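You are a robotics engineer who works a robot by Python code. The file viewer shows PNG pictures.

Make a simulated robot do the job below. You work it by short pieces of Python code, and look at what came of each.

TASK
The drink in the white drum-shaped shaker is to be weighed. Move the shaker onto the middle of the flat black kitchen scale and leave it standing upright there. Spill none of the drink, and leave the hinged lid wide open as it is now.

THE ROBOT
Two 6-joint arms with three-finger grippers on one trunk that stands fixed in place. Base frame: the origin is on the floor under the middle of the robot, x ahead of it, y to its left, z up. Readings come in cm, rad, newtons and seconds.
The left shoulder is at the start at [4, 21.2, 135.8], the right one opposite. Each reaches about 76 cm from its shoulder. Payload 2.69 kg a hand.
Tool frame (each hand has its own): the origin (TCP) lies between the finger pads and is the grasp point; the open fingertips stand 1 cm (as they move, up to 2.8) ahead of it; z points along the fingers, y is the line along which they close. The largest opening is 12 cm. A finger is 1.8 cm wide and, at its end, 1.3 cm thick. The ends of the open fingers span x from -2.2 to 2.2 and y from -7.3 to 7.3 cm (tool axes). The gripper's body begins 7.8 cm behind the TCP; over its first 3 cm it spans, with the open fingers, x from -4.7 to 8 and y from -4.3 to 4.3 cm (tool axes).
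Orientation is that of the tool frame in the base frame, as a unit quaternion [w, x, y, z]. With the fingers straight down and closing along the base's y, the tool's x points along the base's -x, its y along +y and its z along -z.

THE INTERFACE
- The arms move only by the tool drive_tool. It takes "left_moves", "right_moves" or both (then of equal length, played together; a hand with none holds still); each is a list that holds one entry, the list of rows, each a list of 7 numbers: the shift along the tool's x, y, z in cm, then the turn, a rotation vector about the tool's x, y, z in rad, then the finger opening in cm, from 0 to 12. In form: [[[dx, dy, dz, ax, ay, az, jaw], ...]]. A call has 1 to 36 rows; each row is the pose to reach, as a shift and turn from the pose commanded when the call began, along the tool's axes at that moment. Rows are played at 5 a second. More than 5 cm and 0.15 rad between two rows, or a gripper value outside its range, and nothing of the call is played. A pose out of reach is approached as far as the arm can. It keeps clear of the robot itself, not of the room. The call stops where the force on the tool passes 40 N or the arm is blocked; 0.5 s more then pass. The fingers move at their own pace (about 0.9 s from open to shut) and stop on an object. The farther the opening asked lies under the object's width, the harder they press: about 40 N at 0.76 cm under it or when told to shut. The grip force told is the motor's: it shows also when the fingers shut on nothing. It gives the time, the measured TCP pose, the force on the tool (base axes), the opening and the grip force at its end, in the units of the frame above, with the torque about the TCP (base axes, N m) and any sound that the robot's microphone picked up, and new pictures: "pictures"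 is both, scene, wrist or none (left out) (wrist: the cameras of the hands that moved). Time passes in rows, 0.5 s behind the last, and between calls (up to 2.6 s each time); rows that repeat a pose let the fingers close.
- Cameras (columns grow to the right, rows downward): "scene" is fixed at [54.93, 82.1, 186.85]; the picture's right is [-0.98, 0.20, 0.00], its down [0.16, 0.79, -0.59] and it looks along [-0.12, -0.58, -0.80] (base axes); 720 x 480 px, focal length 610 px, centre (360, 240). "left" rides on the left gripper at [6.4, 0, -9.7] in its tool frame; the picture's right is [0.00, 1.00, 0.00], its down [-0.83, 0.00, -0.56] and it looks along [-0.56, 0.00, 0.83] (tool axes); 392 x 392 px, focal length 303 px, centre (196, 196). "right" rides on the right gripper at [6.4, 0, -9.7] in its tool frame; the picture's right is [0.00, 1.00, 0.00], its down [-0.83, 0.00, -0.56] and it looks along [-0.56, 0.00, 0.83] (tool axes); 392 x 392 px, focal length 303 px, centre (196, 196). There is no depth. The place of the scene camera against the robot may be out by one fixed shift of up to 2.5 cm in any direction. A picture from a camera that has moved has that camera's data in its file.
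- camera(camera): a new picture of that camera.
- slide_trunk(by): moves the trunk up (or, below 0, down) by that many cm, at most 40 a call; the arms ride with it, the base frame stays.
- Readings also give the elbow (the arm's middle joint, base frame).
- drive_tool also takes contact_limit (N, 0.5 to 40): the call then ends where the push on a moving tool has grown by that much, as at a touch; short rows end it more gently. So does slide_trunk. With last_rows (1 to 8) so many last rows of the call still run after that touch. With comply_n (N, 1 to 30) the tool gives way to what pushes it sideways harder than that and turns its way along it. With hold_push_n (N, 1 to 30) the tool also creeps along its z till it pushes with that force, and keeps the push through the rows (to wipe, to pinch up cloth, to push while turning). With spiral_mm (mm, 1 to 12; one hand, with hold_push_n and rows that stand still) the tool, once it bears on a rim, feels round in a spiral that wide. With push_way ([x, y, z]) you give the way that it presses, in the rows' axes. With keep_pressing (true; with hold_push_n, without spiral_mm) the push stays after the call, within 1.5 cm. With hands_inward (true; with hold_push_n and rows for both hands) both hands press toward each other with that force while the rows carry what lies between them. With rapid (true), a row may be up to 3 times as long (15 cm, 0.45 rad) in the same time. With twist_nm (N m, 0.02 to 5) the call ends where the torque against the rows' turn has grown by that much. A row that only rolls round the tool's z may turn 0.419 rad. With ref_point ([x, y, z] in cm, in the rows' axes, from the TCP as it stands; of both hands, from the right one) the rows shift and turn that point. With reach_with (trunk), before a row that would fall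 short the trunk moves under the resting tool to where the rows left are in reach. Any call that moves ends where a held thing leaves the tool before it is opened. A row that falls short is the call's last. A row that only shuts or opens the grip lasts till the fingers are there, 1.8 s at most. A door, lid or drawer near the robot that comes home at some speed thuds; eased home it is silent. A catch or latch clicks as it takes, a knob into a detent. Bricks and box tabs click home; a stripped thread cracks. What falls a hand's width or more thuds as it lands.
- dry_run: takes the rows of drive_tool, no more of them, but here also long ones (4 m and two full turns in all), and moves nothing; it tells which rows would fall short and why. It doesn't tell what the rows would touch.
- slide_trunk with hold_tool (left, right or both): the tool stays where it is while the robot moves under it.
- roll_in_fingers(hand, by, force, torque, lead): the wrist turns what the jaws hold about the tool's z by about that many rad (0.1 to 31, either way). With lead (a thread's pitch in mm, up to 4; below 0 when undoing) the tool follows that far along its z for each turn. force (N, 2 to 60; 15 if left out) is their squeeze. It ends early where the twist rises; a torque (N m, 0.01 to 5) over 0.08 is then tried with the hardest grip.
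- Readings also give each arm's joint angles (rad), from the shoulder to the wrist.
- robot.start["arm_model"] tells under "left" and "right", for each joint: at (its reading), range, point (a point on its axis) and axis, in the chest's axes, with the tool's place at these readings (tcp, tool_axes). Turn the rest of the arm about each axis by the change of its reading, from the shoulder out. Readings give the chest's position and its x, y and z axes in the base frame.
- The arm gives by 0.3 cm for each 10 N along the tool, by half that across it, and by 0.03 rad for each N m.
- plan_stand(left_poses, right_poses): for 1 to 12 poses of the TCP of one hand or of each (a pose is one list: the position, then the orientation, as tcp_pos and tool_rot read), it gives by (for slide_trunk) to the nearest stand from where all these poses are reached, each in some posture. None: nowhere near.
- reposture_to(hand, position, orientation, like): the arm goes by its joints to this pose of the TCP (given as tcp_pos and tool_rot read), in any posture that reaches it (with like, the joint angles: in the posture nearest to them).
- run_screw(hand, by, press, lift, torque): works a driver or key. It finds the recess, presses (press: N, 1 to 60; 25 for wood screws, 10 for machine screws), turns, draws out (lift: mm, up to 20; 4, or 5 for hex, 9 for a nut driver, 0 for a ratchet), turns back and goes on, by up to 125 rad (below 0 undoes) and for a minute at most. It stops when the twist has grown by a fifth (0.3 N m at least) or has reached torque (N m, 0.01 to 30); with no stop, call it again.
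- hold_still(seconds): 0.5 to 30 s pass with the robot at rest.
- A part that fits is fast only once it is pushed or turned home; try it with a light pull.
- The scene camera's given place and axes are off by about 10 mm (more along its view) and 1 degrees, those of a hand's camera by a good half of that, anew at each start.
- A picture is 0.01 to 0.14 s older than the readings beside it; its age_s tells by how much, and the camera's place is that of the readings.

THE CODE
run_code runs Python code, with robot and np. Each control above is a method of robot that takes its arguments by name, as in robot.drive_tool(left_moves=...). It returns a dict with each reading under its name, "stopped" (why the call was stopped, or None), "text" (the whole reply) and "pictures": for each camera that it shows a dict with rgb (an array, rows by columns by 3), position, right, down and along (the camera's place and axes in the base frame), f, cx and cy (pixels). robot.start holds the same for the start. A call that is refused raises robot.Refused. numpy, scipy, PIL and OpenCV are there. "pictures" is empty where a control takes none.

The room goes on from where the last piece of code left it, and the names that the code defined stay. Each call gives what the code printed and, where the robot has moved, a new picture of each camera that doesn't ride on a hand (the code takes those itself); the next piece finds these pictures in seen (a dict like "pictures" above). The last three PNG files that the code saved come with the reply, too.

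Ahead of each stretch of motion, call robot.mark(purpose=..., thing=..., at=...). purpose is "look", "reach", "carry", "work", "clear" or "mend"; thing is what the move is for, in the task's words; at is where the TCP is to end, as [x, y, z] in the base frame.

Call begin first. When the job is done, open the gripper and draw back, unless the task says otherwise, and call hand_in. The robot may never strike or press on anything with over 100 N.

Request:
begin()

```text
The code runs in /workdir/runs/start0.
time_s: 0.0
left_tcp_pos: [24.71, 35.55, 125.15]
left_tool_rot: [0.0, 0.0, 1.0, 0.0]
left_force: [0.0, -0.3, 0.4]
left_moment: [-0.01, 0.01, 0.01]
left_finger_gap: 11.98
left_finger_force: 0.1
left_joint angles: [0.225, 1.997, 0.0, 2.281, -1.1, 1.477, -2.503]
left_elbow: [4.25, 48.03, 148.53]
right_tcp_pos: [55.24, -21.15, 113.68]
right_tool_rot: [-0.001, 0.0, 1.0, 0.0]
right_force: [0.6, -0.6, -0.9]
right_moment: [-0.02, 0.02, 0.0]
right_finger_gap: 12.0
right_finger_force: 0.1
right_joint angles: [1.211, 0.0, 0.0, 0.798, 0.0, -2.011, 0.0]
right_elbow: [32.31, -21.28, 127.72]
trunk travel left (down, up): [-48.4, 1.3]
chest position: [-0.03, 0.07, 135.69]
chest axes: [[1.0, 0.0, -0.0002], [0.0, 1.0, -0.0002], [0.0002, 0.0002, 1.0]]
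at 0 s; pictures: scene
```

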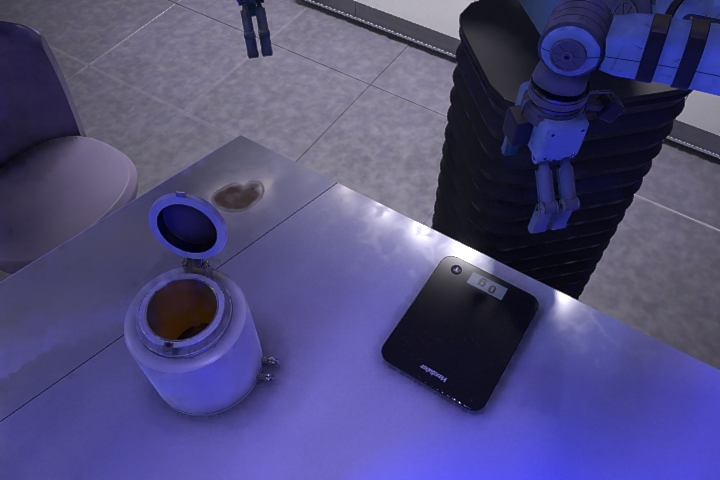

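```python
from PIL import Image
import json
print({k:v for k,v in robot.start.items() if k not in('pictures','text')})
P={}
for c in ['scene','left','right']:
    r=robot.camera(camera=c); p=r['pictures'][c]; P[c]=p
    print(c,{k:v for k,v in p.items() if k!='rgb'})
im=Image.fromarray(P['scene']['rgb']); im.save('s0.png')
im.crop((100,170,320,430)).resize((880,1040),Image.LANCZOS).save('a.png')
Image.fromarray(np.hstack([P['left']['rgb'],P['right']['rgb']])).resize((1568,784),Image.LANCZOS).save('b.png')
im.crop((360,230,560,430)).resize((800,800),Image.LANCZOS).save('c.png')
```

```text
{'stopped': None, 'time_s': 0.0, 'left_tcp_pos': [24.71, 35.55, 125.15], 'left_tool_rot': [0.0, 0.0, 1.0, 0.0], 'left_force': [0.0, -0.3, 0.4], 'left_moment': [-0.01, 0.01, 0.01], 'left_finger_gap': 11.98, 'left_finger_force': 0.1, 'left_joint angles': [0.225, 1.997, 0.0, 2.281, -1.1, 1.477, -2.503], 'left_elbow': [4.25, 48.03, 148.53], 'right_tcp_pos': [55.24, -21.15, 113.68], 'right_tool_rot': [-0.001, 0.0, 1.0, 0.0], 'right_force': [0.6, -0.6, -0.9], 'right_moment': [-0.02, 0.02, 0.0], 'right_finger_gap': 12.0, 'right_finger_force': 0.1, 'right_joint angles': [1.211, 0.0, 0.0, 0.798, 0.0, -2.011, 0.0], 'right_elbow': [32.31, -21.28, 127.72], 'trunk travel left (down, up)': [-48.4, 1.3], 'chest position': [-0.03, 0.07, 135.69], 'chest axes': [[1.0, 0.0, -0.0002], [0.0, 1.0, -0.0002], [0.0002, 0.0002, 1.0]], 'arm_model': {'left': {'at': [0.22515, 1.99718, 0.0, 2.28062, -1.09991, 1.47725, -2.5035], 'range': [[-1.15192, 2.96706], [-0.40143, 2.56563], [0.0, 0.0], [0.03491, 2.51327], [-2.86234, 2.86234], [-2.00713, 2.00713], [-3.00197, 3.00197]], 'point': [[3.98, 14.72, 0.01], [3.98, 21.18, 0.01], [3.16, 29.19, 3.56], [3.97, 47.87, 12.46], [11.65, 45.25, 12.99], [24.63, 35.61, 11.48], [24.63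, 35.61, 5.98]], 'axis': [[0.0, -1.0, -0.0002], [0.9747, 0.0, 0.2234], [0.0, 0.0, 0.0], [0.2034, 0.4138, -0.8874], [-0.7995, 0.5933, 0.0934], [0.5959, 0.8031, -0.0002], [0.0001, 0.0002, 1.0]], 'slides': [False, False, False, False, False, False, False], 'tcp': [24.63, 35.61, -10.56], 'tool_axes': [[-1.0, 0.0003, 0.0001], [0.0003, 1.0, -0.0002], [-0.0001, -0.0002, -1.0]]}, 'right': {'at': [1.21178, 0.0, 0.0, 0.79796, 0.00017, -2.0101, 0.00035], 'range': [[-1.15192, 2.96706], [-0.40143, 2.56563], [0.0, 0.0], [0.03491, 2.51327], [-2.86234, 2.86234], [-2.00713, 2.00713], [-3.00197, 3.00197]], 'point': [[3.98, -14.76, 0.01], [3.98, -21.23, 0.01], [12.21, -21.23, -3.08], [32.4, -21.23, -7.69], [40.49, -21.23, -6.95], [55.2, -21.23, -0.04], [55.2, -21.23, -5.54]], 'axis': [[0.0, -1.0, -0.0002], [-0.3511, 0.0001, -0.9363], [0.0, 0.0, 0.0], [-0.0001, -1.0, -0.0001], [0.9051, -0.0001, 0.4251], [0.0, -1.0, -0.0002], [-0.0001, 0.0002, -1.0]], 'slides': [False, False, False, False, False, False, False], 'tcp': [55.19, -21.23, -22.08], 'tool_axes': [[-1.0, 0.0003, 0.0001], [0.0003, 1.0, 0.0002], [-0.0001, 0.0002, -1.0]]}}}
scene {'position': array([ 54.93,  82.1 , 186.85]), 'right': array([-0.9804,  0.197 ,  0.    ]), 'down': array([ 0.1585,  0.7885, -0.5943]), 'along': array([-0.1171, -0.5827, -0.8042]), 'f': 610.3, 'cx': 360.0, 'cy': 240.0, 'age_s': 0.107}
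left {'position': array([ 18.26,  35.86, 134.89]), 'right': array([4.9e-03, 1.0e+00, 2.0e-04]), 'down': array([ 0.8303, -0.0042,  0.5572]), 'along': array([ 0.5572, -0.0026, -0.8304]), 'f': 302.7, 'cx': 196.0, 'cy': 196.0, 'age_s': 0.031}
right {'position': array([ 48.95, -21.06, 123.26]), 'right': array([-4.9e-03,  1.0e+00,  5.0e-04]), 'down': array([0.8318, 0.0038, 0.555 ]), 'along': array([ 0.555 ,  0.0031, -0.8318]), 'f': 302.7, 'cx': 196.0, 'cy': 196.0, 'age_s': 0.029}
at 0 s; pictures: a.png, b.png, c.png
```

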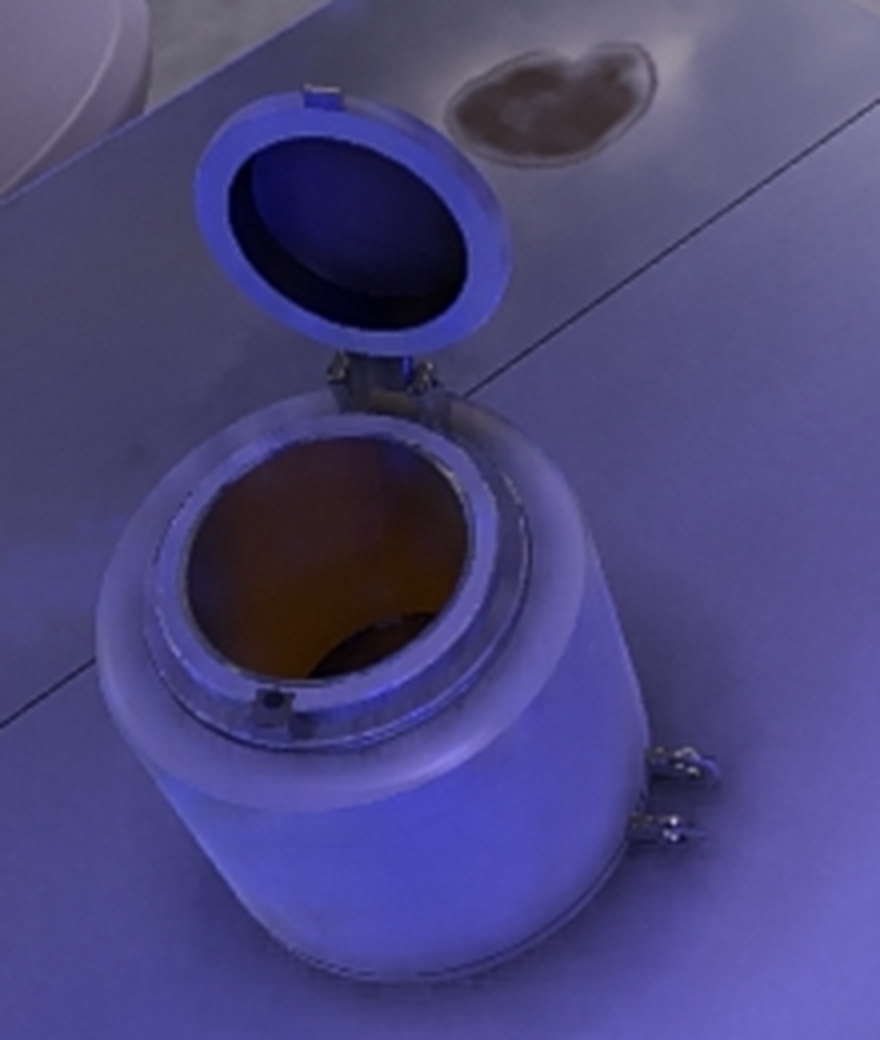

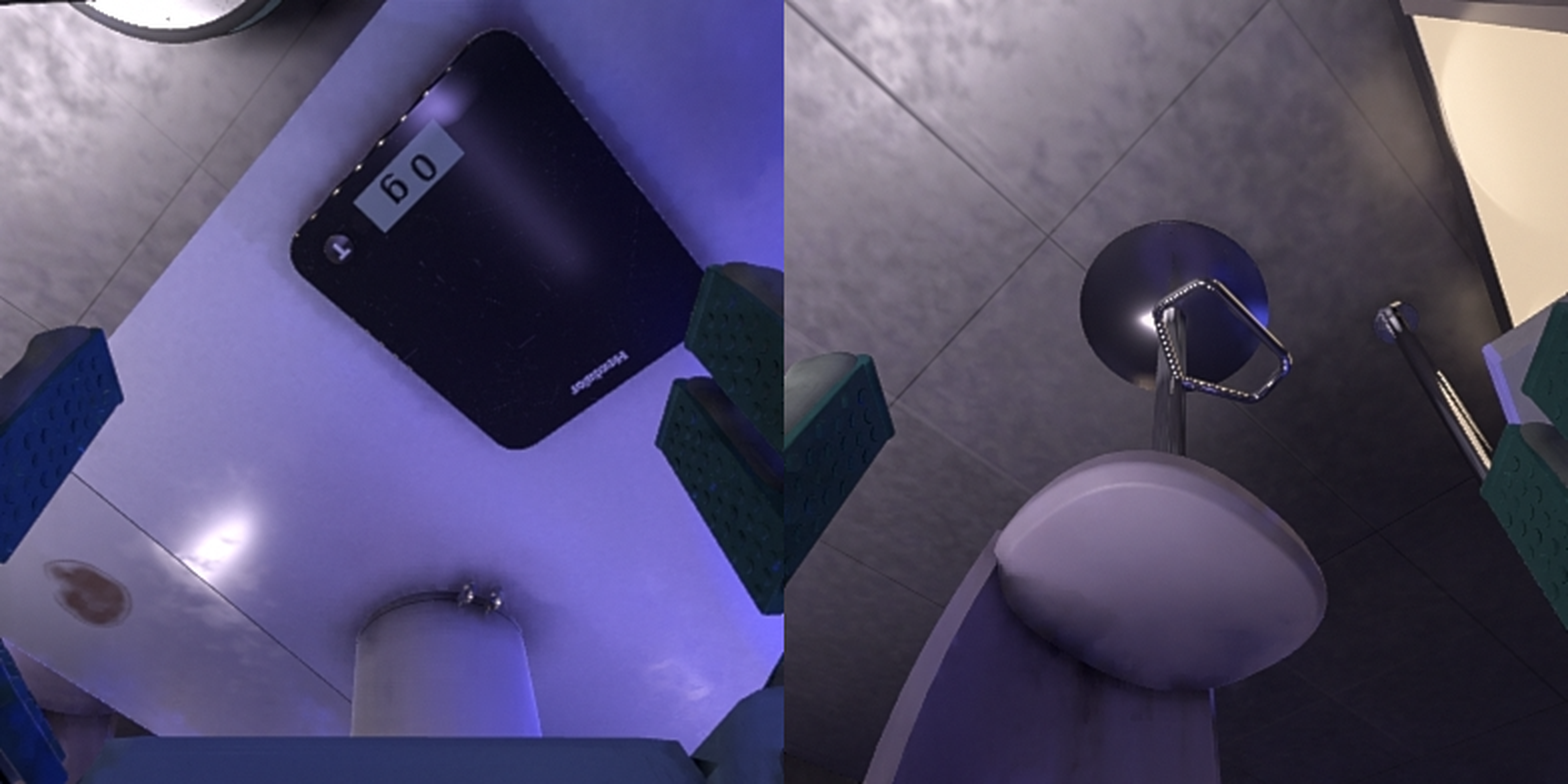

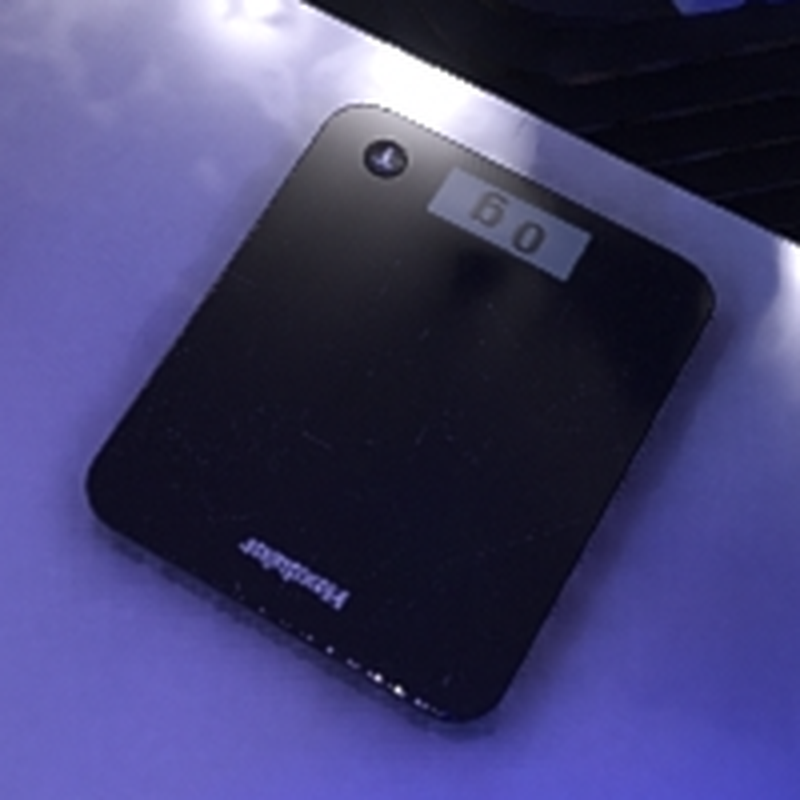

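```python
def ray(p,u,v):
    d=np.array(p['along'])+np.array(p['right'])*(u-p['cx'])/p['f']+np.array(p['down'])*(v-p['cy'])/p['f']
    return np.array(p['position'],float),d/np.linalg.norm(d)
def tri(obs):
    A=np.zeros((3,3));b=np.zeros(3)
    R=[ray(*o) for o in obs]
    for o,d in R:
        M=np.eye(3)-np.outer(d,d);A+=M;b+=M@o
    x=np.linalg.solve(A,b)
    return x.round(2),[round(float(np.linalg.norm(np.cross(x-o,d))),2) for o,d in R]
def onz(p,u,v,z):
    o,d=ray(p,u,v);return o+d*(z-o[2])/d[2]
def proj(p,X):
    X=np.asarray(X,float)-p['position'];z=X@p['along']
    return np.stack([p['cx']+p['f']*(X@p['right'])/z,p['cy']+p['f']*(X@p['down'])/z],-1)
S=P['scene'];L=P['left']
c=lambda x,y:(360+x/4,230+y/4)
a=lambda x,y:(100+x/4,170+y/4)
pts={'T':(c(385,159),(339,248)),'d1':(c(454,167),(353,205)),'d2':(c(593,234),(435,120)),'d3':(c(567,284),(464,153)),'d4':(c(428,208),(383,235)),
'logo':(c(295,573),(599,373)),'stain':(a(550,106),(89,593)),'f1':(a(685,765),(466,596)),'f2':(a(673,829),(495,602))}
for k,(s,l) in pts.items(): print(k,tri([(S,*s),(L,l[0]/2,l[1]/2)]))
Image.fromarray(L['rgb']).crop((160,270,290,380)).resize((1040,880),Image.LANCZOS).save('a.png')
Image.fromarray(L['rgb']).crop((130,0,370,240)).resize((960,960),Image.LANCZOS).save('b.png')
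Image.fromarray(S['rgb']).resize((1440,960),Image.LANCZOS).save('c.png')
```

```text
T (array([ 29.21,  32.89, 106.31]), [0.42, 0.42])
d1 (array([ 26.86,  33.84, 106.71]), [0.23, 0.23])
d2 (array([ 22.91,  37.76, 107.07]), [0.13, 0.13])
d3 (array([ 24.38,  39.21, 106.27]), [0.2, 0.2])
d4 (array([ 28.37,  35.25, 106.42]), [0.18, 0.18])
logo (array([ 37.26,  48.01, 104.61]), [0.04, 0.04])
stain (array([ 62.4 ,   8.05, 101.59]), [1.41, 1.41])
f1 (array([ 59.89,  41.35, 103.29]), [0.45, 0.45])
f2 (array([ 60.59,  43.79, 103.34]), [0.43, 0.43])
at 0 s; pictures: a.png, b.png, c.png
```

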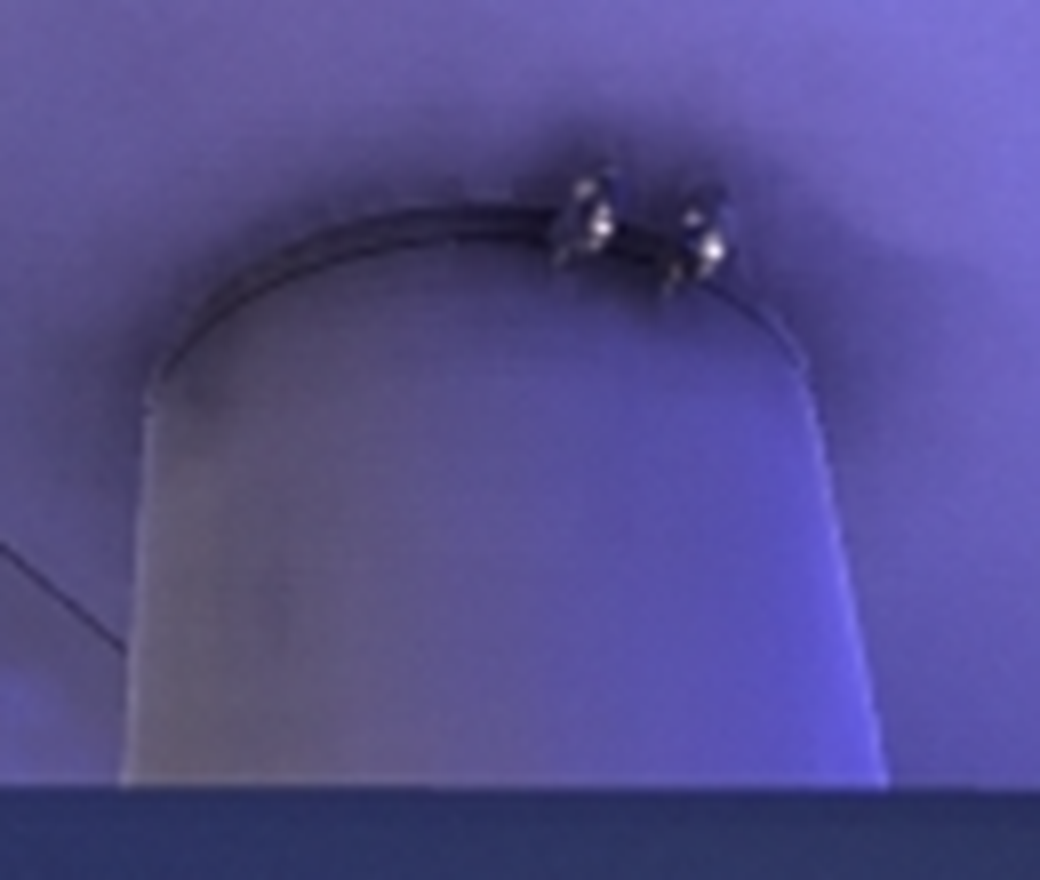

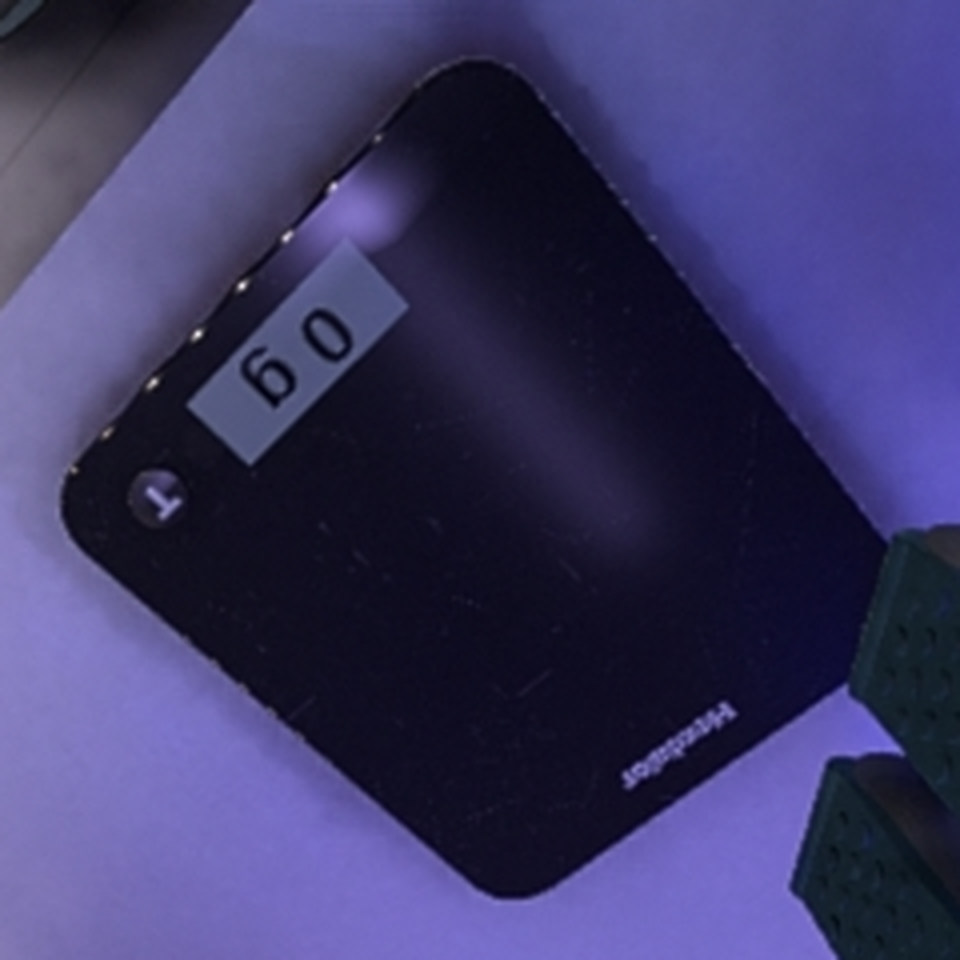

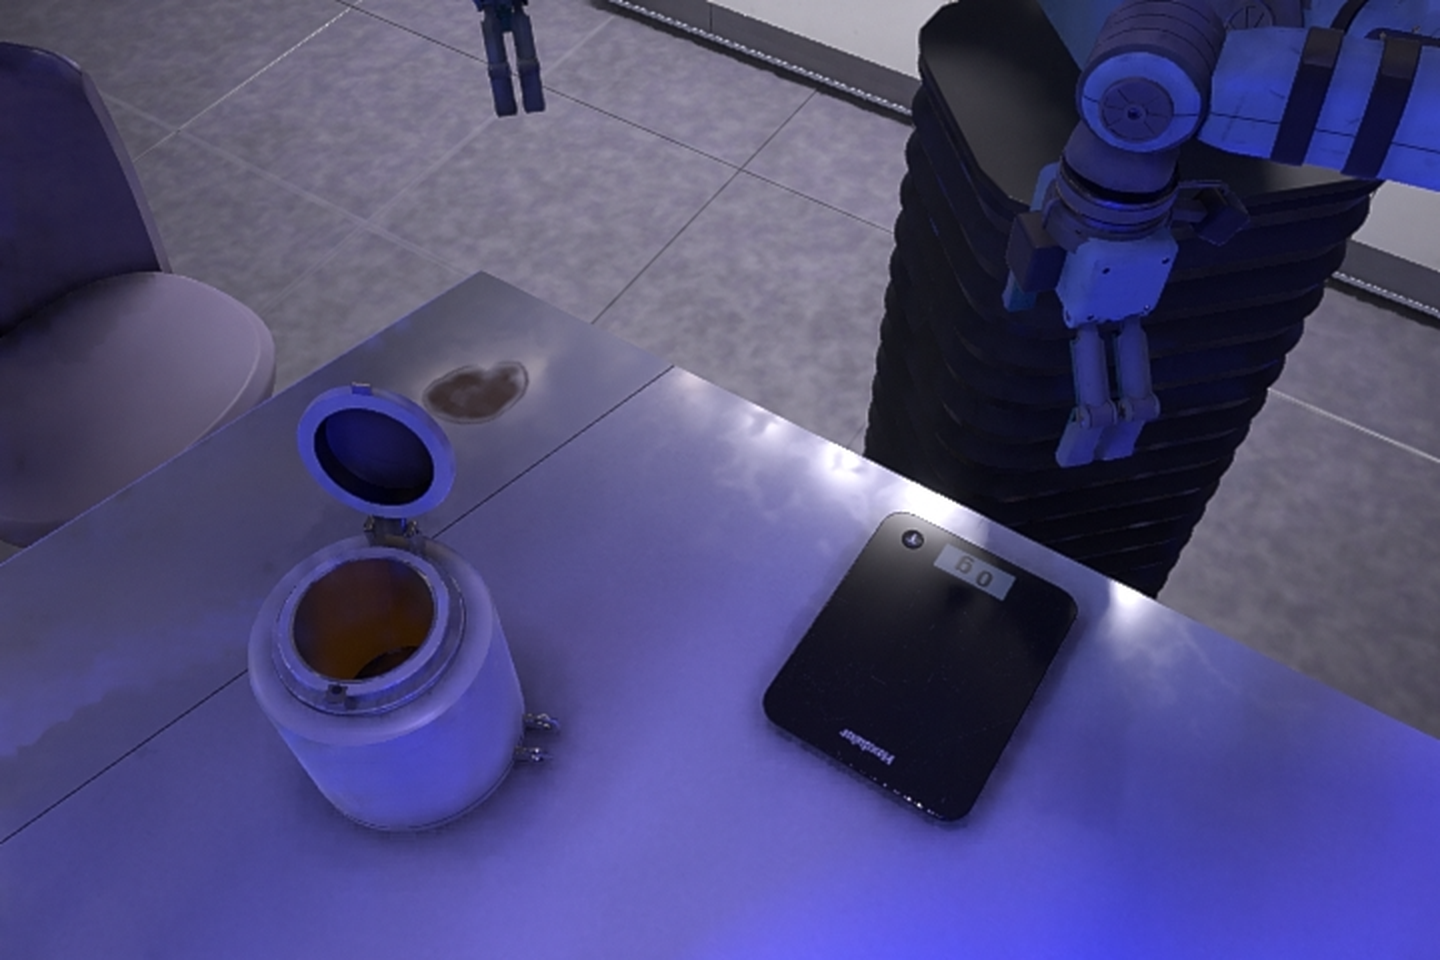

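```python
from PIL import ImageDraw
import cv2
def avg(c,n=8):
    ps=[robot.camera(camera=c)['pictures'][c] for i in range(n)]
    p=dict(ps[-1]);p['rgb']=np.mean([q['rgb'].astype(float) for q in ps],0).round().astype(np.uint8);return p
S=avg('scene');L=avg('left')
def crop(p,box,k,name,marks=(),gamma=0.7,lines=()):
    im=(255*(p['rgb']/255.)**gamma).astype(np.uint8)
    im=Image.fromarray(im).crop(box).resize(((box[2]-box[0])*k,(box[3]-box[1])*k),Image.BICUBIC)
    d=ImageDraw.Draw(im)
    for m in marks:
        x,y=(m[0]-box[0])*k,(m[1]-box[1])*k;d.ellipse((x-2,y-2,x+2,y+2),fill=(255,255,0))
    for l in lines:
        d.line([((m[0]-box[0])*k,(m[1]-box[1])*k) for m in l],fill=(0,255,0),width=1)
    if name: im.save(name)
    return im
def tips(t):
    return [np.array(t)+[x,y,-1] for x in(-2.2,-.4,.4,2.2) for y in(6,7.3)]+[np.array(t)+[x,y,-1] for x in(-.9,.9) for y in(-6,-7.3)]
i1=crop(S,(510,150,600,250),8,None,proj(S,tips(robot.start['left_tcp_pos'])))
i2=crop(S,(215,0,305,100),8,None,proj(S,tips(robot.start['right_tcp_pos'])))
Image.fromarray(np.hstack([i1,i2])).save('a.png')
crop(S,(115,245,290,425),7,'b.png')
crop(S,(135,180,245,290),9,'c.png')
```

```text
at 0 s; pictures: a.png, b.png, c.png
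```

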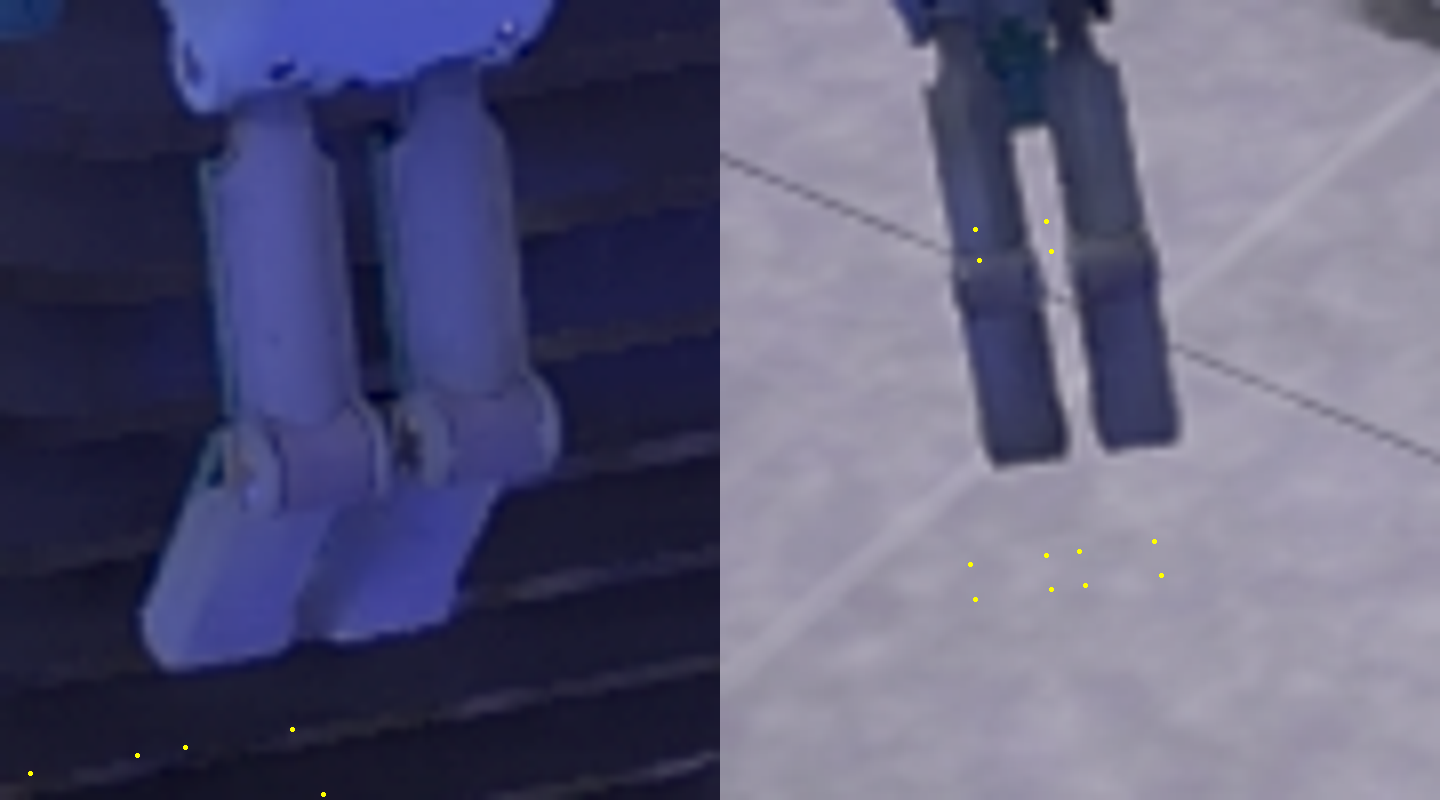

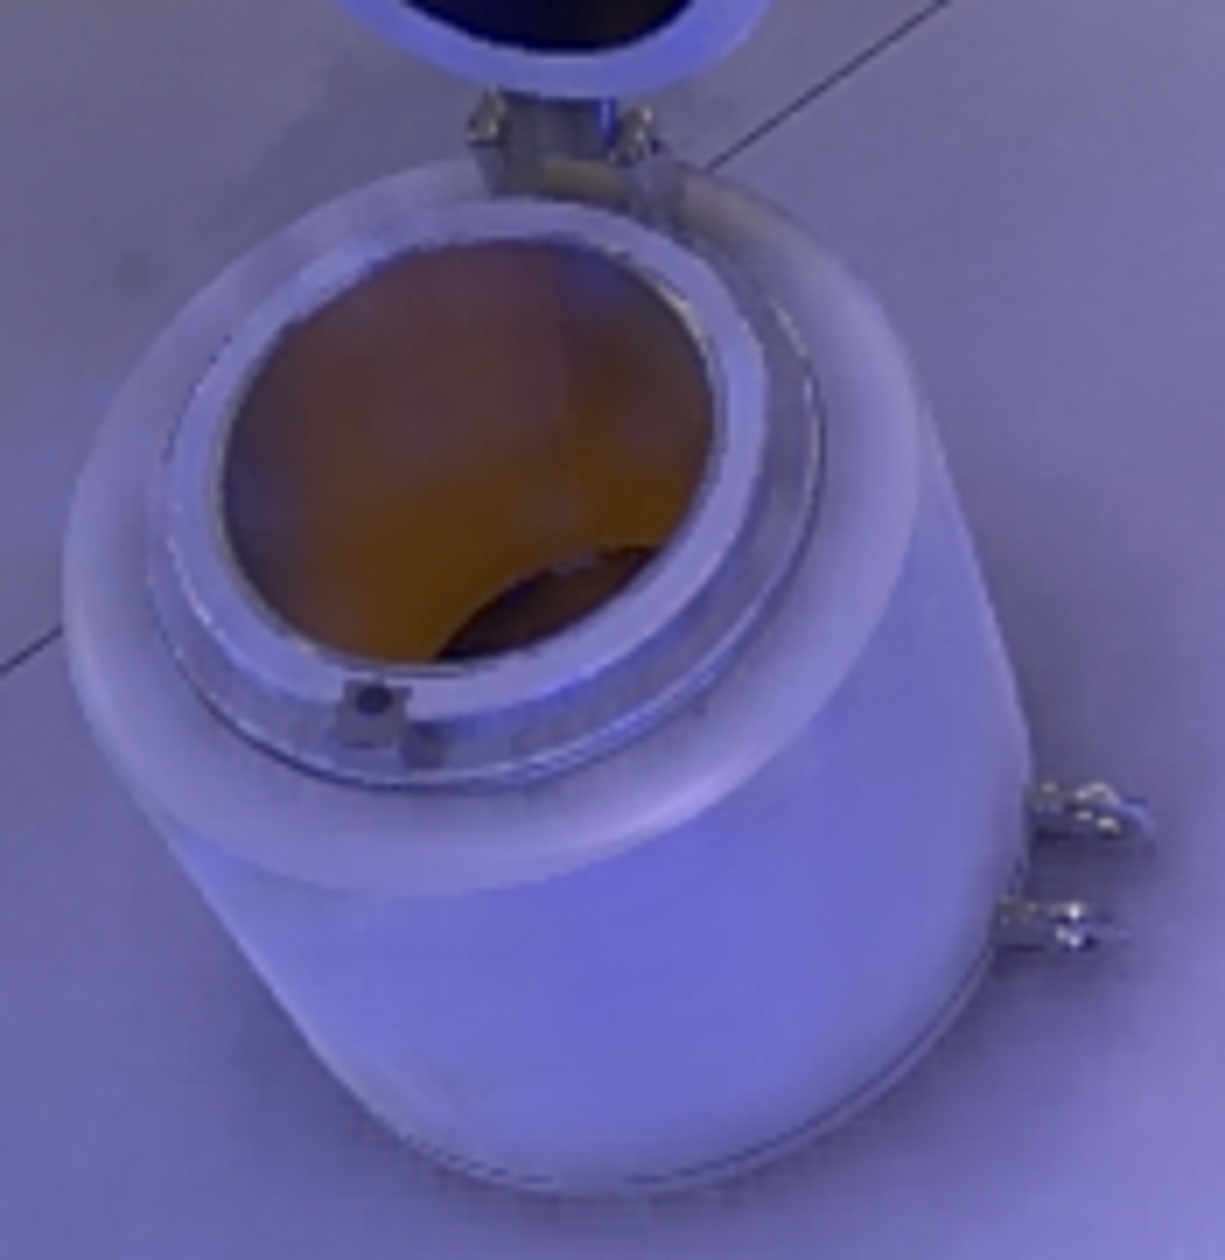

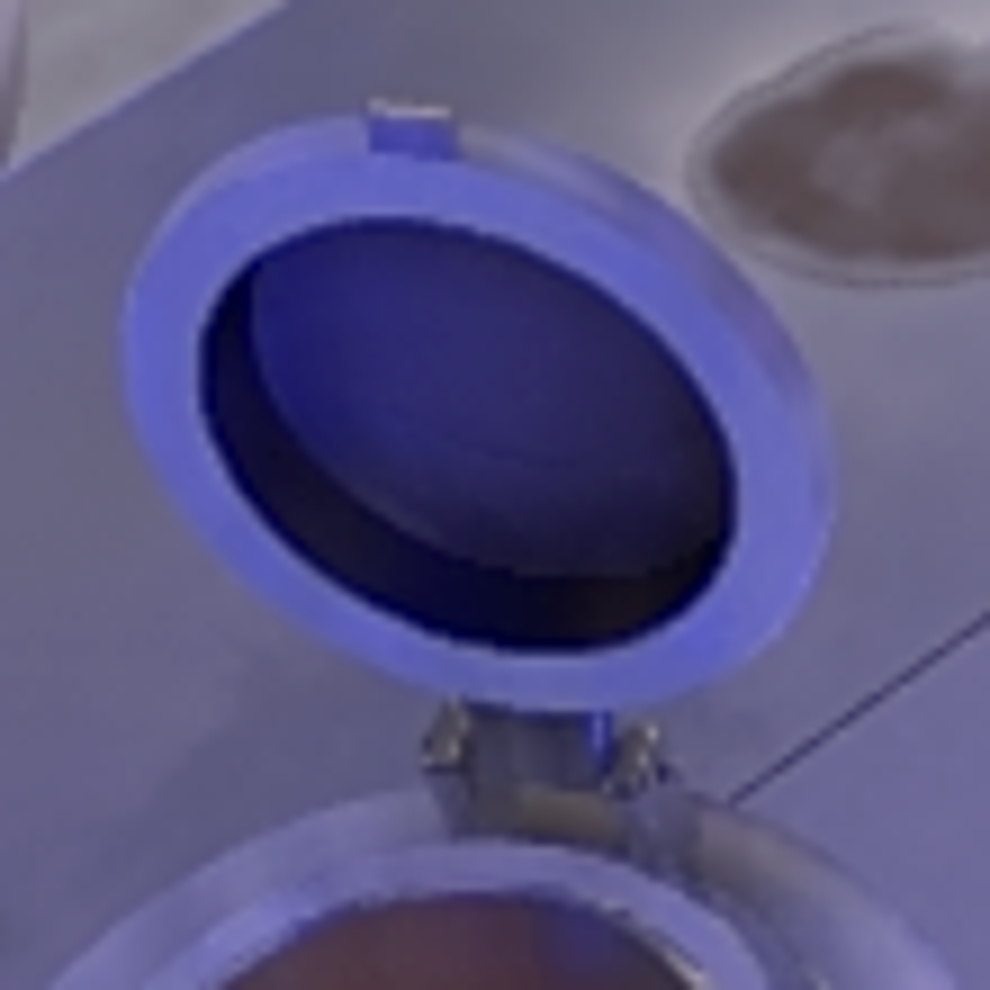

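```python
from scipy.optimize import least_squares
from scipy.spatial.transform import Rotation as Ro
def adj(p,x):
    q=dict(p);R=Ro.from_rotvec(x[3:6]);q['position']=p['position']+x[:3]
    for k in('right','down','along'):q[k]=R.apply(p[k])
    return q
lb=lambda x,y:(130+x/4,y/4)
la=lambda x,y:(160+x/8,270+y/8)
sb=lambda x,y:(115+x/7,245+y/7)
sc=lambda x,y:(135+x/9,180+y/9)
h=lambda x,y:(x/2,y/2)
scale_pts=[(c(454,167),lb(186,405)),(c(593,234),lb(347,238)),(c(567,284),lb(409,305)),(c(428,208),lb(248,467)),(c(295,573),lb(679,745)),(c(385,160),lb(158,497))]
lt=np.array(robot.start['left_tcp_pos']);rt=np.array(robot.start['right_tcp_pos'])
known=[(lt+[2.2,7.3,-1],(530.3,233.9)),(lt+[-2.2,7.3,-1],(566.8,227.9)),(rt+[2.2,7.3,-1],(248.9,58.4)),(rt+[-2.2,7.3,-1],(272.6,55.4))]
baseS=[sb(*q) for q in[(360,1090),(450,1160),(540,1192),(620,1196),(720,1178),(820,1130),(910,1055),(975,970)]]
baseL=[la(*q) for q in[(200,315),(280,250),(380,212),(470,203),(540,208)]]
sideS=[sb(*q) for q in[(150,790),(230,920),(310,1030),(940,440),(985,590),(1022,720)]]
sideL=[la(*q) for q in[(146,420),(135,600),(124,770),(812,400),(850,590),(886,770)]]
shS=[sb(*q) for q in[(200,830),(300,878),(420,894),(560,870),(700,800),(820,680),(895,550),(917,440),(64,570),(100,410),(200,285),(330,195)]]
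rimO=[sb(*q) for q in[(168,510),(200,600),(280,680),(450,722),(560,692),(680,600),(750,490),(768,390),(735,290),(650,222),(530,196),(400,212),(290,275)]]
rimI=[sb(*q) for q in[(220,490),(255,590),(330,650),(420,665),(540,640),(650,555),(715,420),(690,325),(610,258),(510,238),(400,258),(300,325),(240,405)]]
fl=[sb(*q) for q in[(150,540),(180,660),(260,745),(400,783),(540,768),(680,685),(780,565),(820,430),(780,305)]]
def unpack(x): return adj(S,x[:6]),adj(L,x[6:12])
def res(x):
    s,l=unpack(x);zs,zt,cx,cy,R,zsh,zr,ro,ri,zf,rf,rb=x[12:24];C=np.array([cx,cy]);r=[]
    r+=list(x[:3]/1.7)+list(x[3:6]/0.012)+list(x[6:9]/0.4)+list(x[9:12]/0.007)
    for X,uv in known:r+=list((proj(s,X)-uv)/1.2)
    for u,v in scale_pts:r+=list((onz(s,*u,zs)-onz(l,*v,zs))[:2]/0.1)
    r+=list((onz(s,*a(550,106),zt)-onz(l,44.5,296.5,zt))[:2]/0.4)
    for (s1,s2),ls in[((h(673,366),h(0,843)),[h(75,474),h(350,701)]),((h(673,366),h(1440,741)),[h(384,0),h(115,332)])]:
        A,B=onz(s,*s1,zt),onz(s,*s2,zt);d=(B-A)/np.linalg.norm(B-A)
        for q in ls:r.append(np.cross(d,onz(l,*q,zt)-A)[2]/0.2)
    for p,pts,z,rr in[(s,baseS,zt,rb),(l,baseL,zt,rb),(s,shS,zsh,R),(s,rimO,zr,ro),(s,rimI,zr,ri),(s,fl,zf,rf)]:
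        for q in pts:r.append((np.linalg.norm(onz(p,*q,z)[:2]-C)-rr)/0.15)
    for p,pts in[(s,sideS),(l,sideL)]:
        for q in pts:
            o,d=ray(p,*q);d=d[:2]/np.linalg.norm(d[:2]);w=C-o[:2];r.append((abs(d[0]*w[1]-d[1]*w[0])-R)/0.12)
    return np.array(r)
x0=np.r_[np.zeros(12),105,103,68,38,7.4,116,119,5,4,118,5.5,7.2]
f=least_squares(res,x0);x=f.x
np.set_printoptions(suppress=True,precision=3,linewidth=150)
sd=np.sqrt(np.diag(np.linalg.inv(f.jac.T@f.jac)))
print(x[:12]);print(dict(zip('zs,zt,cx,cy,R,zsh,zr,ro,ri,zf,rf,rb'.split(','),zip(x[12:].round(2),sd[12:].round(2)))));print(f.fun.round(1))
S1,L1=unpack(x)
```

```text
[ 0.446  0.007 -3.526  0.001 -0.012 -0.004 -0.064 -0.014  0.174 -0.01   0.002 -0.   ]
{'zs': (np.float64(102.08), np.float64(0.51)), 'zt': (np.float64(100.2), np.float64(0.58)), 'cx': (np.float64(70.31), np.float64(0.33)), 'cy': (np.float64(39.78), np.float64(0.32)), 'R': (np.float64(7.8), np.float64(0.08)), 'zsh': (np.float64(114.96), np.float64(0.5)), 'zr': (np.float64(116.67), np.float64(0.48)), 'ro': (np.float64(5.35), np.float64(0.06)), 'ri': (np.float64(4.38), np.float64(0.06)), 'zf': (np.float64(115.52), np.float64(0.52)), 'rf': (np.float64(6.04), np.float64(0.08)), 'rb': (np.float64(7.64), np.float64(0.12))}
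[ 0.3  0.  -2.1  0.1 -1.  -0.3 -0.2 -0.   0.4 -1.4  0.2 -0.   0.9  0.1 -0.9  0.   0.  -0.   0.1 -0.2  0.5  0.  -1.  -1.2  0.3  1.5 -0.9 -0.3  0.3
  0.   0.3  0.1  0.7  0.   0.9  0.7  0.5  0.2  0.3  0.5  1.   0.9  0.6 -0.  -0.7 -0.6 -1.1 -0.4  0.4 -0.1 -0.7 -0.3  0.3  0.5  0.3 -0.5 -1.7 -1.1
 -0.4 -1.  -0.1 -0.5 -0.4 -0.3 -0.9 -0.5  1.1  0.9 -0.4 -0.5 -0.   0.4  0.1 -0.2  0.4 -0.1  0.1 -0.   0.4  0.1 -0.1 -0.9  0.1  0.1  0.   0.1  0.3
 -0.2 -0.  -0.5 -0.1  0.6  0.3  0.6 -0.7 -0.8  0.2  0.4 -1.3  0.  -0.2  1.   0.7  0.1  0.9  0.8  0.8  0.1  0.5  0.8]
at 0 s; pictures: none, as the robot has not moved
```

```python
S=avg('scene',24);S1=adj(S,x[:6])
crop(S,(135,265,240,360),11,'a.png',gamma=0.5)
C=x[14:16].copy();zt=x[13];zs=x[12]
arc=[sb(*q) for q in[(432,658),(452,632),(480,607),(515,583),(550,567),(620,549),(658,548)]]
for z in np.arange(100,111,1.):
    r=[np.linalg.norm(onz(S1,*q,z)[:2]-C) for q in arc];print(z,np.round(r,2),np.std(r).round(3))
# lid
lidI=[sc(*q) for q in[(200,370),(240,270),(310,228),(400,216),(520,240),(640,315),(715,410),(738,500),(700,595),(620,643),(530,652),(400,620),(290,545),(220,450)]]
def lres(y):
    az,op,rh,zh,r=y
    u=np.array([np.cos(az),np.sin(az),0]);H=np.r_[C,zh]+rh*u
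    e=-np.cos(op)*u+np.sin(op)*np.array([0,0,1.]);t=np.cross([0,0,1.],u);n=np.cross(e,t);M=H+e*rh
    out=[]
    for q in lidI:
        o,d=ray(S1,*q);X=o+d*((M-o)@n)/(d@n);out.append(np.linalg.norm(X-M)-r)
    out+=list((proj(S1,H)-sc(545,750))/30)
    return out
g=least_squares(lres,[-1.9,1.9,7,117,4]);print(g.x,np.degrees(g.x[:2]),g.fun)
print('latch',onz(S1,*sb(375,700),117.3),'hinge',onz(S1,*sc(440,745),117.3),onz(S1,*sc(650,755),117.3))
# scale outline
for p,E in[(S1,[(c(322,122),c(92,470)),(c(100,525),c(430,715)),(c(497,700),c(712,315)),(c(700,265),c(390,106))]),(L1,[(lb(80,550),lb(480,886)),(lb(555,886),lb(845,686)),(lb(885,540),lb(530,82)),(lb(420,82),lb(72,467))])]:
    Ls=[(onz(p,*e[0],zs)[:2],onz(p,*e[1],zs)[:2]) for e in E];K=[]
    for i in range(4):
        (A,B),(D,F)=Ls[i],Ls[(i+1)%4];t=np.linalg.solve(np.c_[B-A,D-F],D-A);K.append(A+t[0]*(B-A))
    K=np.array(K);print(K,K.mean(0),np.linalg.norm(K-np.roll(K,1,0),axis=1))
def toolR(az,tilt,flip=False,roll=0):
    z=np.array([np.sin(tilt)*np.cos(az),np.sin(tilt)*np.sin(az),-np.cos(tilt)]);y=np.array([-np.sin(az),np.cos(az),0])
    if flip:y=-y
    R=np.c_[np.cross(y,z),y,z]
    return Ro.from_rotvec(roll*np.array([np.cos(az),np.sin(az),0])).as_matrix()@R
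def quat(R):q=Ro.from_matrix(R).as_quat();return [float(q[3]),*map(float,q[:3])]
for t in(0,20,30,40,45,50,60,90):
    r=robot.plan_stand(left_poses=[[float(C[0]),float(C[1]),117.5]+quat(toolR(.27,np.radians(t)))]);print(t,r['text'])
```

```text
100.0 [7.11 7.27 7.34 7.4  7.37 7.22 7.05] 0.121
101.0 [6.53 6.66 6.73 6.77 6.74 6.61 6.47] 0.104
102.0 [5.96 6.06 6.11 6.14 6.11 6.01 5.9 ] 0.085
103.0 [5.39 5.47 5.5  5.52 5.49 5.41 5.33] 0.062
104.0 [4.84 4.89 4.89 4.89 4.86 4.82 4.78] 0.038
105.0 [4.3  4.31 4.28 4.27 4.24 4.24 4.25] 0.027
106.0 [3.79 3.75 3.68 3.64 3.61 3.68 3.74] 0.06
107.0 [3.32 3.22 3.09 3.02 2.99 3.13 3.27] 0.118
108.0 [2.91 2.72 2.51 2.4  2.37 2.62 2.86] 0.198
109.0 [2.58 2.28 1.97 1.78 1.75 2.17 2.53] 0.311
110.0 [2.36 1.95 1.5  1.17 1.14 1.82 2.33] 0.467
[ -1.925   1.823   5.857 117.967   3.783] [-110.278  104.478] [ 0.013 -0.    -0.008 -0.008  0.021 -0.01  -0.002  0.007 -0.012 -0.002  0.     0.021 -0.013 -0.006 -0.05   0.034]
latch [ 71.907  44.938 117.3  ] hinge [ 69.715  33.259 117.3  ] [ 66.72   34.077 117.3  ]
[[46.107 44.508]
 [34.455 55.816]
 [19.185 40.557]
 [30.941 28.594]] [32.672 42.369] [21.983 16.238 21.588 16.773]
[[45.768 44.178]
 [34.239 55.744]
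 [19.029 40.462]
 [30.875 28.858]] [32.478 42.311] [21.366 16.331 21.562 16.582]
0 by: None
20 by: None
30 by: None
40 by: None
45 by: None
50 by: None
60 by: 0.0
90 by: -20.0
at 0 s; pictures: scene, a.png
```

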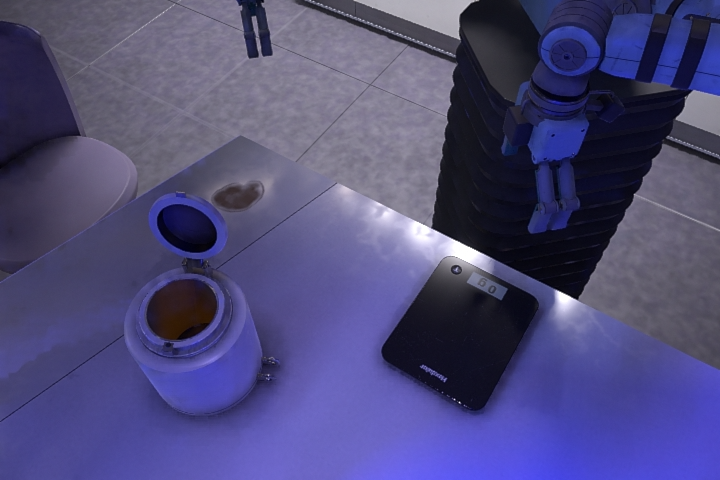

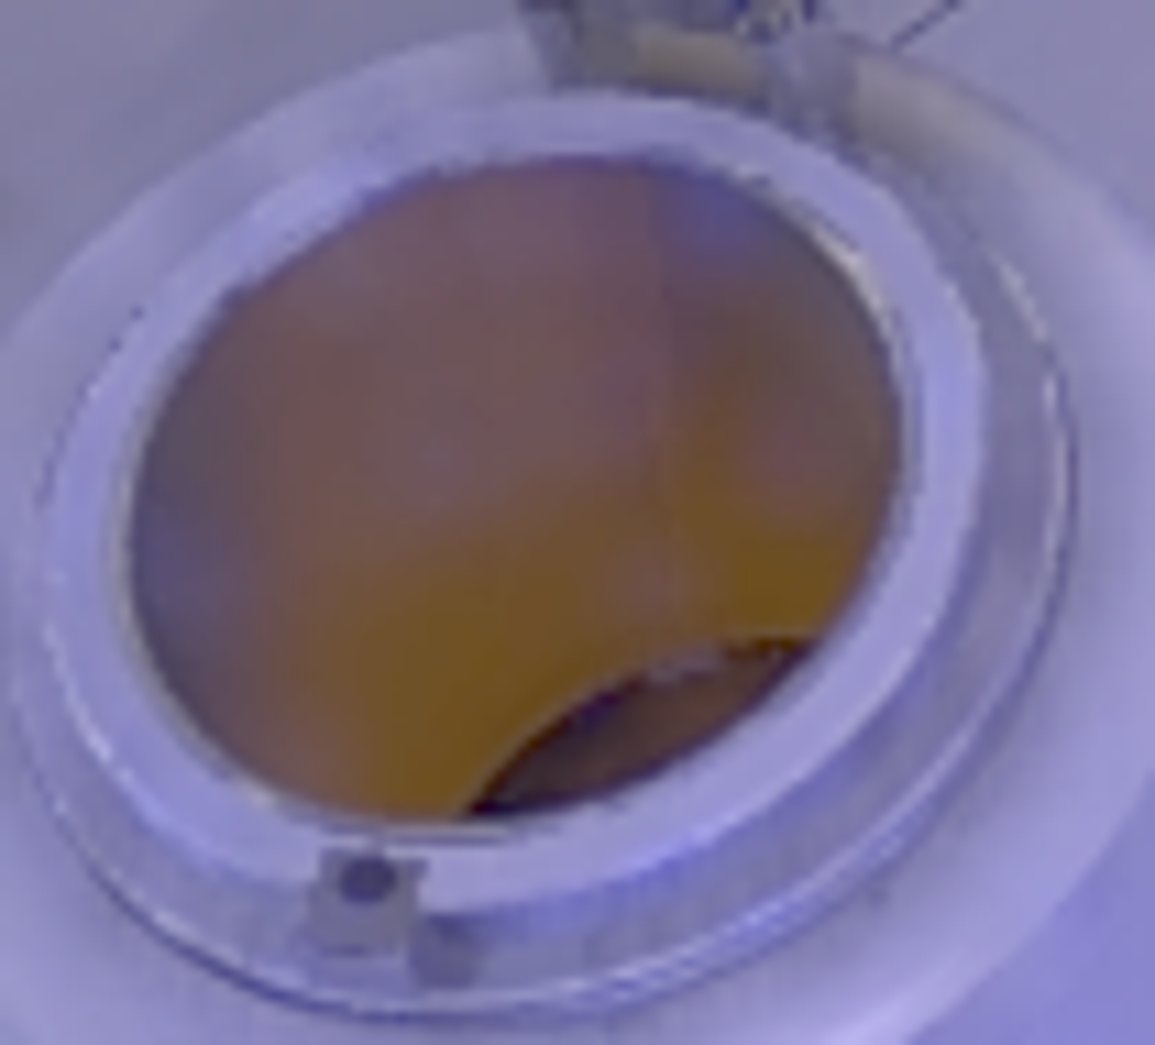

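```python
AM=robot.start['arm_model']['left'];chest=np.array(robot.start['chest position'])
def fk(q):
    R=np.eye(3);t=np.zeros(3);pts=[]
    for i in range(7):
        p=np.array(AM['point'][i]);ax=np.array(AM['axis'][i]);pts.append(R@p+t+chest)
        Ri=Ro.from_rotvec(ax*(q[i]-AM['at'][i])).as_matrix();t=t+R@(p-Ri@p);R=R@Ri
    return R@np.array(AM['tcp'])+t+chest,R@np.array(AM['tool_axes']).T,pts
def ik(p,R,q0):
    idx=[0,1,3,4,5,6]
    def e(y):
        q=np.zeros(7);q[idx]=y;pp,RR,_=fk(q);return np.r_[pp-p,20*Ro.from_matrix(RR@R.T).as_rotvec()]
    rg=np.array(AM['range'])[idx];f=least_squares(e,np.clip(np.array(q0)[idx],rg[:,0]+1e-4,rg[:,1]-1e-4),bounds=(rg[:,0],rg[:,1]));q=np.zeros(7);q[idx]=f.x;return q,np.linalg.norm(f.fun)
def Rq(q):return Ro.from_quat([*q[1:],q[0]]).as_matrix()
cmd=[lt.copy(),Rq(robot.start['left_tool_rot'])]
def rows(poses):
    p0,R0=cmd
    return [[*map(float,R0.T@(p-p0)),*map(float,Ro.from_matrix(R0.T@R).as_rotvec()),float(j)] for p,R,j in poses]
D=np.radians
dirv=lambda az:np.array([np.cos(az),np.sin(az),0])
q0=robot.start['left_joint angles']
for az in(20,25,30):
  for th in(42,45,48):
    R=toolR(D(az),D(th));p=np.r_[C,115.6]+5.7*dirv(D(az+90))
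    w=p-22.04*R[:,2];q,e=ik(p,R,[1.2,.6,0,.9,-.5,1,-2.5])
    r=robot.dry_run(left_moves=[rows([(p,R,6.5)])])
    print(az,th,np.linalg.norm(w-[3.95,21.25,135.7]).round(2),q,round(e,2),r['text'][:300])
for az in(25,10,0,-10,-20):
    R=toolR(D(az),D(45));p=np.r_[32.5,42.3,117.6]+5.7*dirv(D(az+90));q,e=ik(p,R,q0);print(az,q,round(e,2),fk(q)[2][3],robot.dry_run(left_moves=[rows([(p,R,6.5)])])['text'][:200])
```

```text
20 42 54.08 [ 1.051  0.43   0.     0.841 -2.862  1.109 -3.002] 4.12 left hand would fall short: row 1 (row 1: joint 2 at its end (1 is at the shoulder); short by 18.4 cm and 0.332 rad; no clear posture reaches the last pose from here; it does with the tool turned by [0.175, -0.489, 0.0] rad about the base axes; with reach_with the robot looks for a place from which 
20 45 53.31 [ 1.021  0.432  0.     0.873 -2.862  1.073 -3.002] 3.76 left hand would fall short: row 1 (row 1: joint 2 at its end (1 is at the shoulder); short by 17.3 cm and 0.332 rad; another posture of the arm reaches the last pose; with reach_with the robot looks for a place from which the rows are in reach)
20 48 52.6 [ 0.992  0.434  0.     0.904 -2.862  1.034 -3.002] 3.43 left hand would fall short: row 1 (row 1: joint 2 at its end (1 is at the shoulder); short by 16.1 cm and 0.314 rad; another posture of the arm reaches the last pose; with reach_with the robot looks for a place from which the rows are in reach)
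25 42 53.65 [ 1.072  0.433  0.     0.806 -2.862  1.114 -3.002] 3.91 left hand would fall short: row 1 (row 1: joint 2 at its end (1 is at the shoulder); short by 19.3 cm and 0.349 rad; another posture of the arm reaches the last pose; with reach_with the robot looks for a place from which the rows are in reach)
25 45 52.88 [ 1.041  0.435  0.     0.843 -2.862  1.08  -3.002] 3.67 left hand would fall short: row 1 (row 1: joint 2 at its end (1 is at the shoulder); short by 18.2 cm and 0.349 rad; another posture of the arm reaches the last pose; with reach_with the robot looks for a place from which the rows are in reach)
25 48 52.17 [ 1.009  0.437  0.     0.877 -2.862  1.043 -3.002] 3.48 left hand would fall short: row 1 (row 1: joint 2 at its end (1 is at the shoulder); short by 17.9 cm and 0.367 rad; another posture of the arm reaches the last pose; with reach_with the robot looks for a place from which the rows are in reach)
30 42 53.36 [ 1.096  0.436  0.     0.765 -2.862  1.116 -3.002] 4.42 left hand would fall short: row 1 (row 1: joint 2 at its end (1 is at the shoulder); short by 20.0 cm and 0.401 rad; another posture of the arm reaches the last pose; with reach_with the robot looks for a place from which the rows are in reach)
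30 45 52.61 [ 1.063  0.438  0.     0.806 -2.862  1.085 -3.002] 4.34 left hand would fall short: row 1 (row 1: joint 2 at its end (1 is at the shoulder); short by 19.5 cm and 0.401 rad; another posture of the arm reaches the last pose; with reach_with the robot looks for a place from which the rows are in reach)
30 48 51.92 [ 1.029  0.44   0.     0.846 -2.862  1.05  -3.002] 4.3 left hand would fall short: row 1 (row 1: joint 2 at its end (1 is at the shoulder); short by 18.8 cm and 0.419 rad; another posture of the arm reaches the last pose; with reach_with the robot looks for a place from which the rows are in reach)
25 [-0.153  1.571  0.     2.513 -2.456  1.637 -1.641] 7.1 [  6.689  50.57  135.293] left hand would fall short: row 1 (row 1: the arm can't take that pose from this posture; short by 13.4 cm and 0.803 rad; the last pose is in reach with the trunk moved by -25.0 cm; with reach_with th
10 [-0.043  1.571  0.     2.345 -2.259  1.46  -2.027] 9.21 [  6.718  50.57  135.594] left hand would fall short: row 1 (row 1: the arm can't take that pose from this posture; short by 14.4 cm and 0.716 rad; the last pose is in reach with the trunk moved by -30.0 cm; with reach_with th
0 [ 0.074  1.571  0.     2.04  -1.893  1.306 -2.573] 9.9 [  6.712  50.57  135.914] left hand would fall short: row 1 (row 1: the arm can't take that pose from this posture; short by 14.9 cm and 0.716 rad; the last pose is in reach with the trunk moved by -30.0 cm; with reach_with th
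-10 [ 0.082  1.575  0.     1.826 -1.626  1.208 -3.002] 9.55 [  6.7    50.57  136.065] left hand would fall short: row 1 (row 1: the arm can't take that pose from this posture; short by 15.3 cm and 0.716 rad; the last pose is in reach with the trunk moved by -30.0 cm; with reach_with th
-20 [ 0.041  1.595  0.     1.895 -1.655  1.137 -3.002] 9.65 [  6.689  50.562 136.527] left hand would fall short: row 1 (row 1: the arm can't take that pose from this posture; short by 15.6 cm and 0.768 rad; the last pose is in reach with the trunk moved by -25.0 cm; with reach_with th
at 0 s; pictures: scene
```

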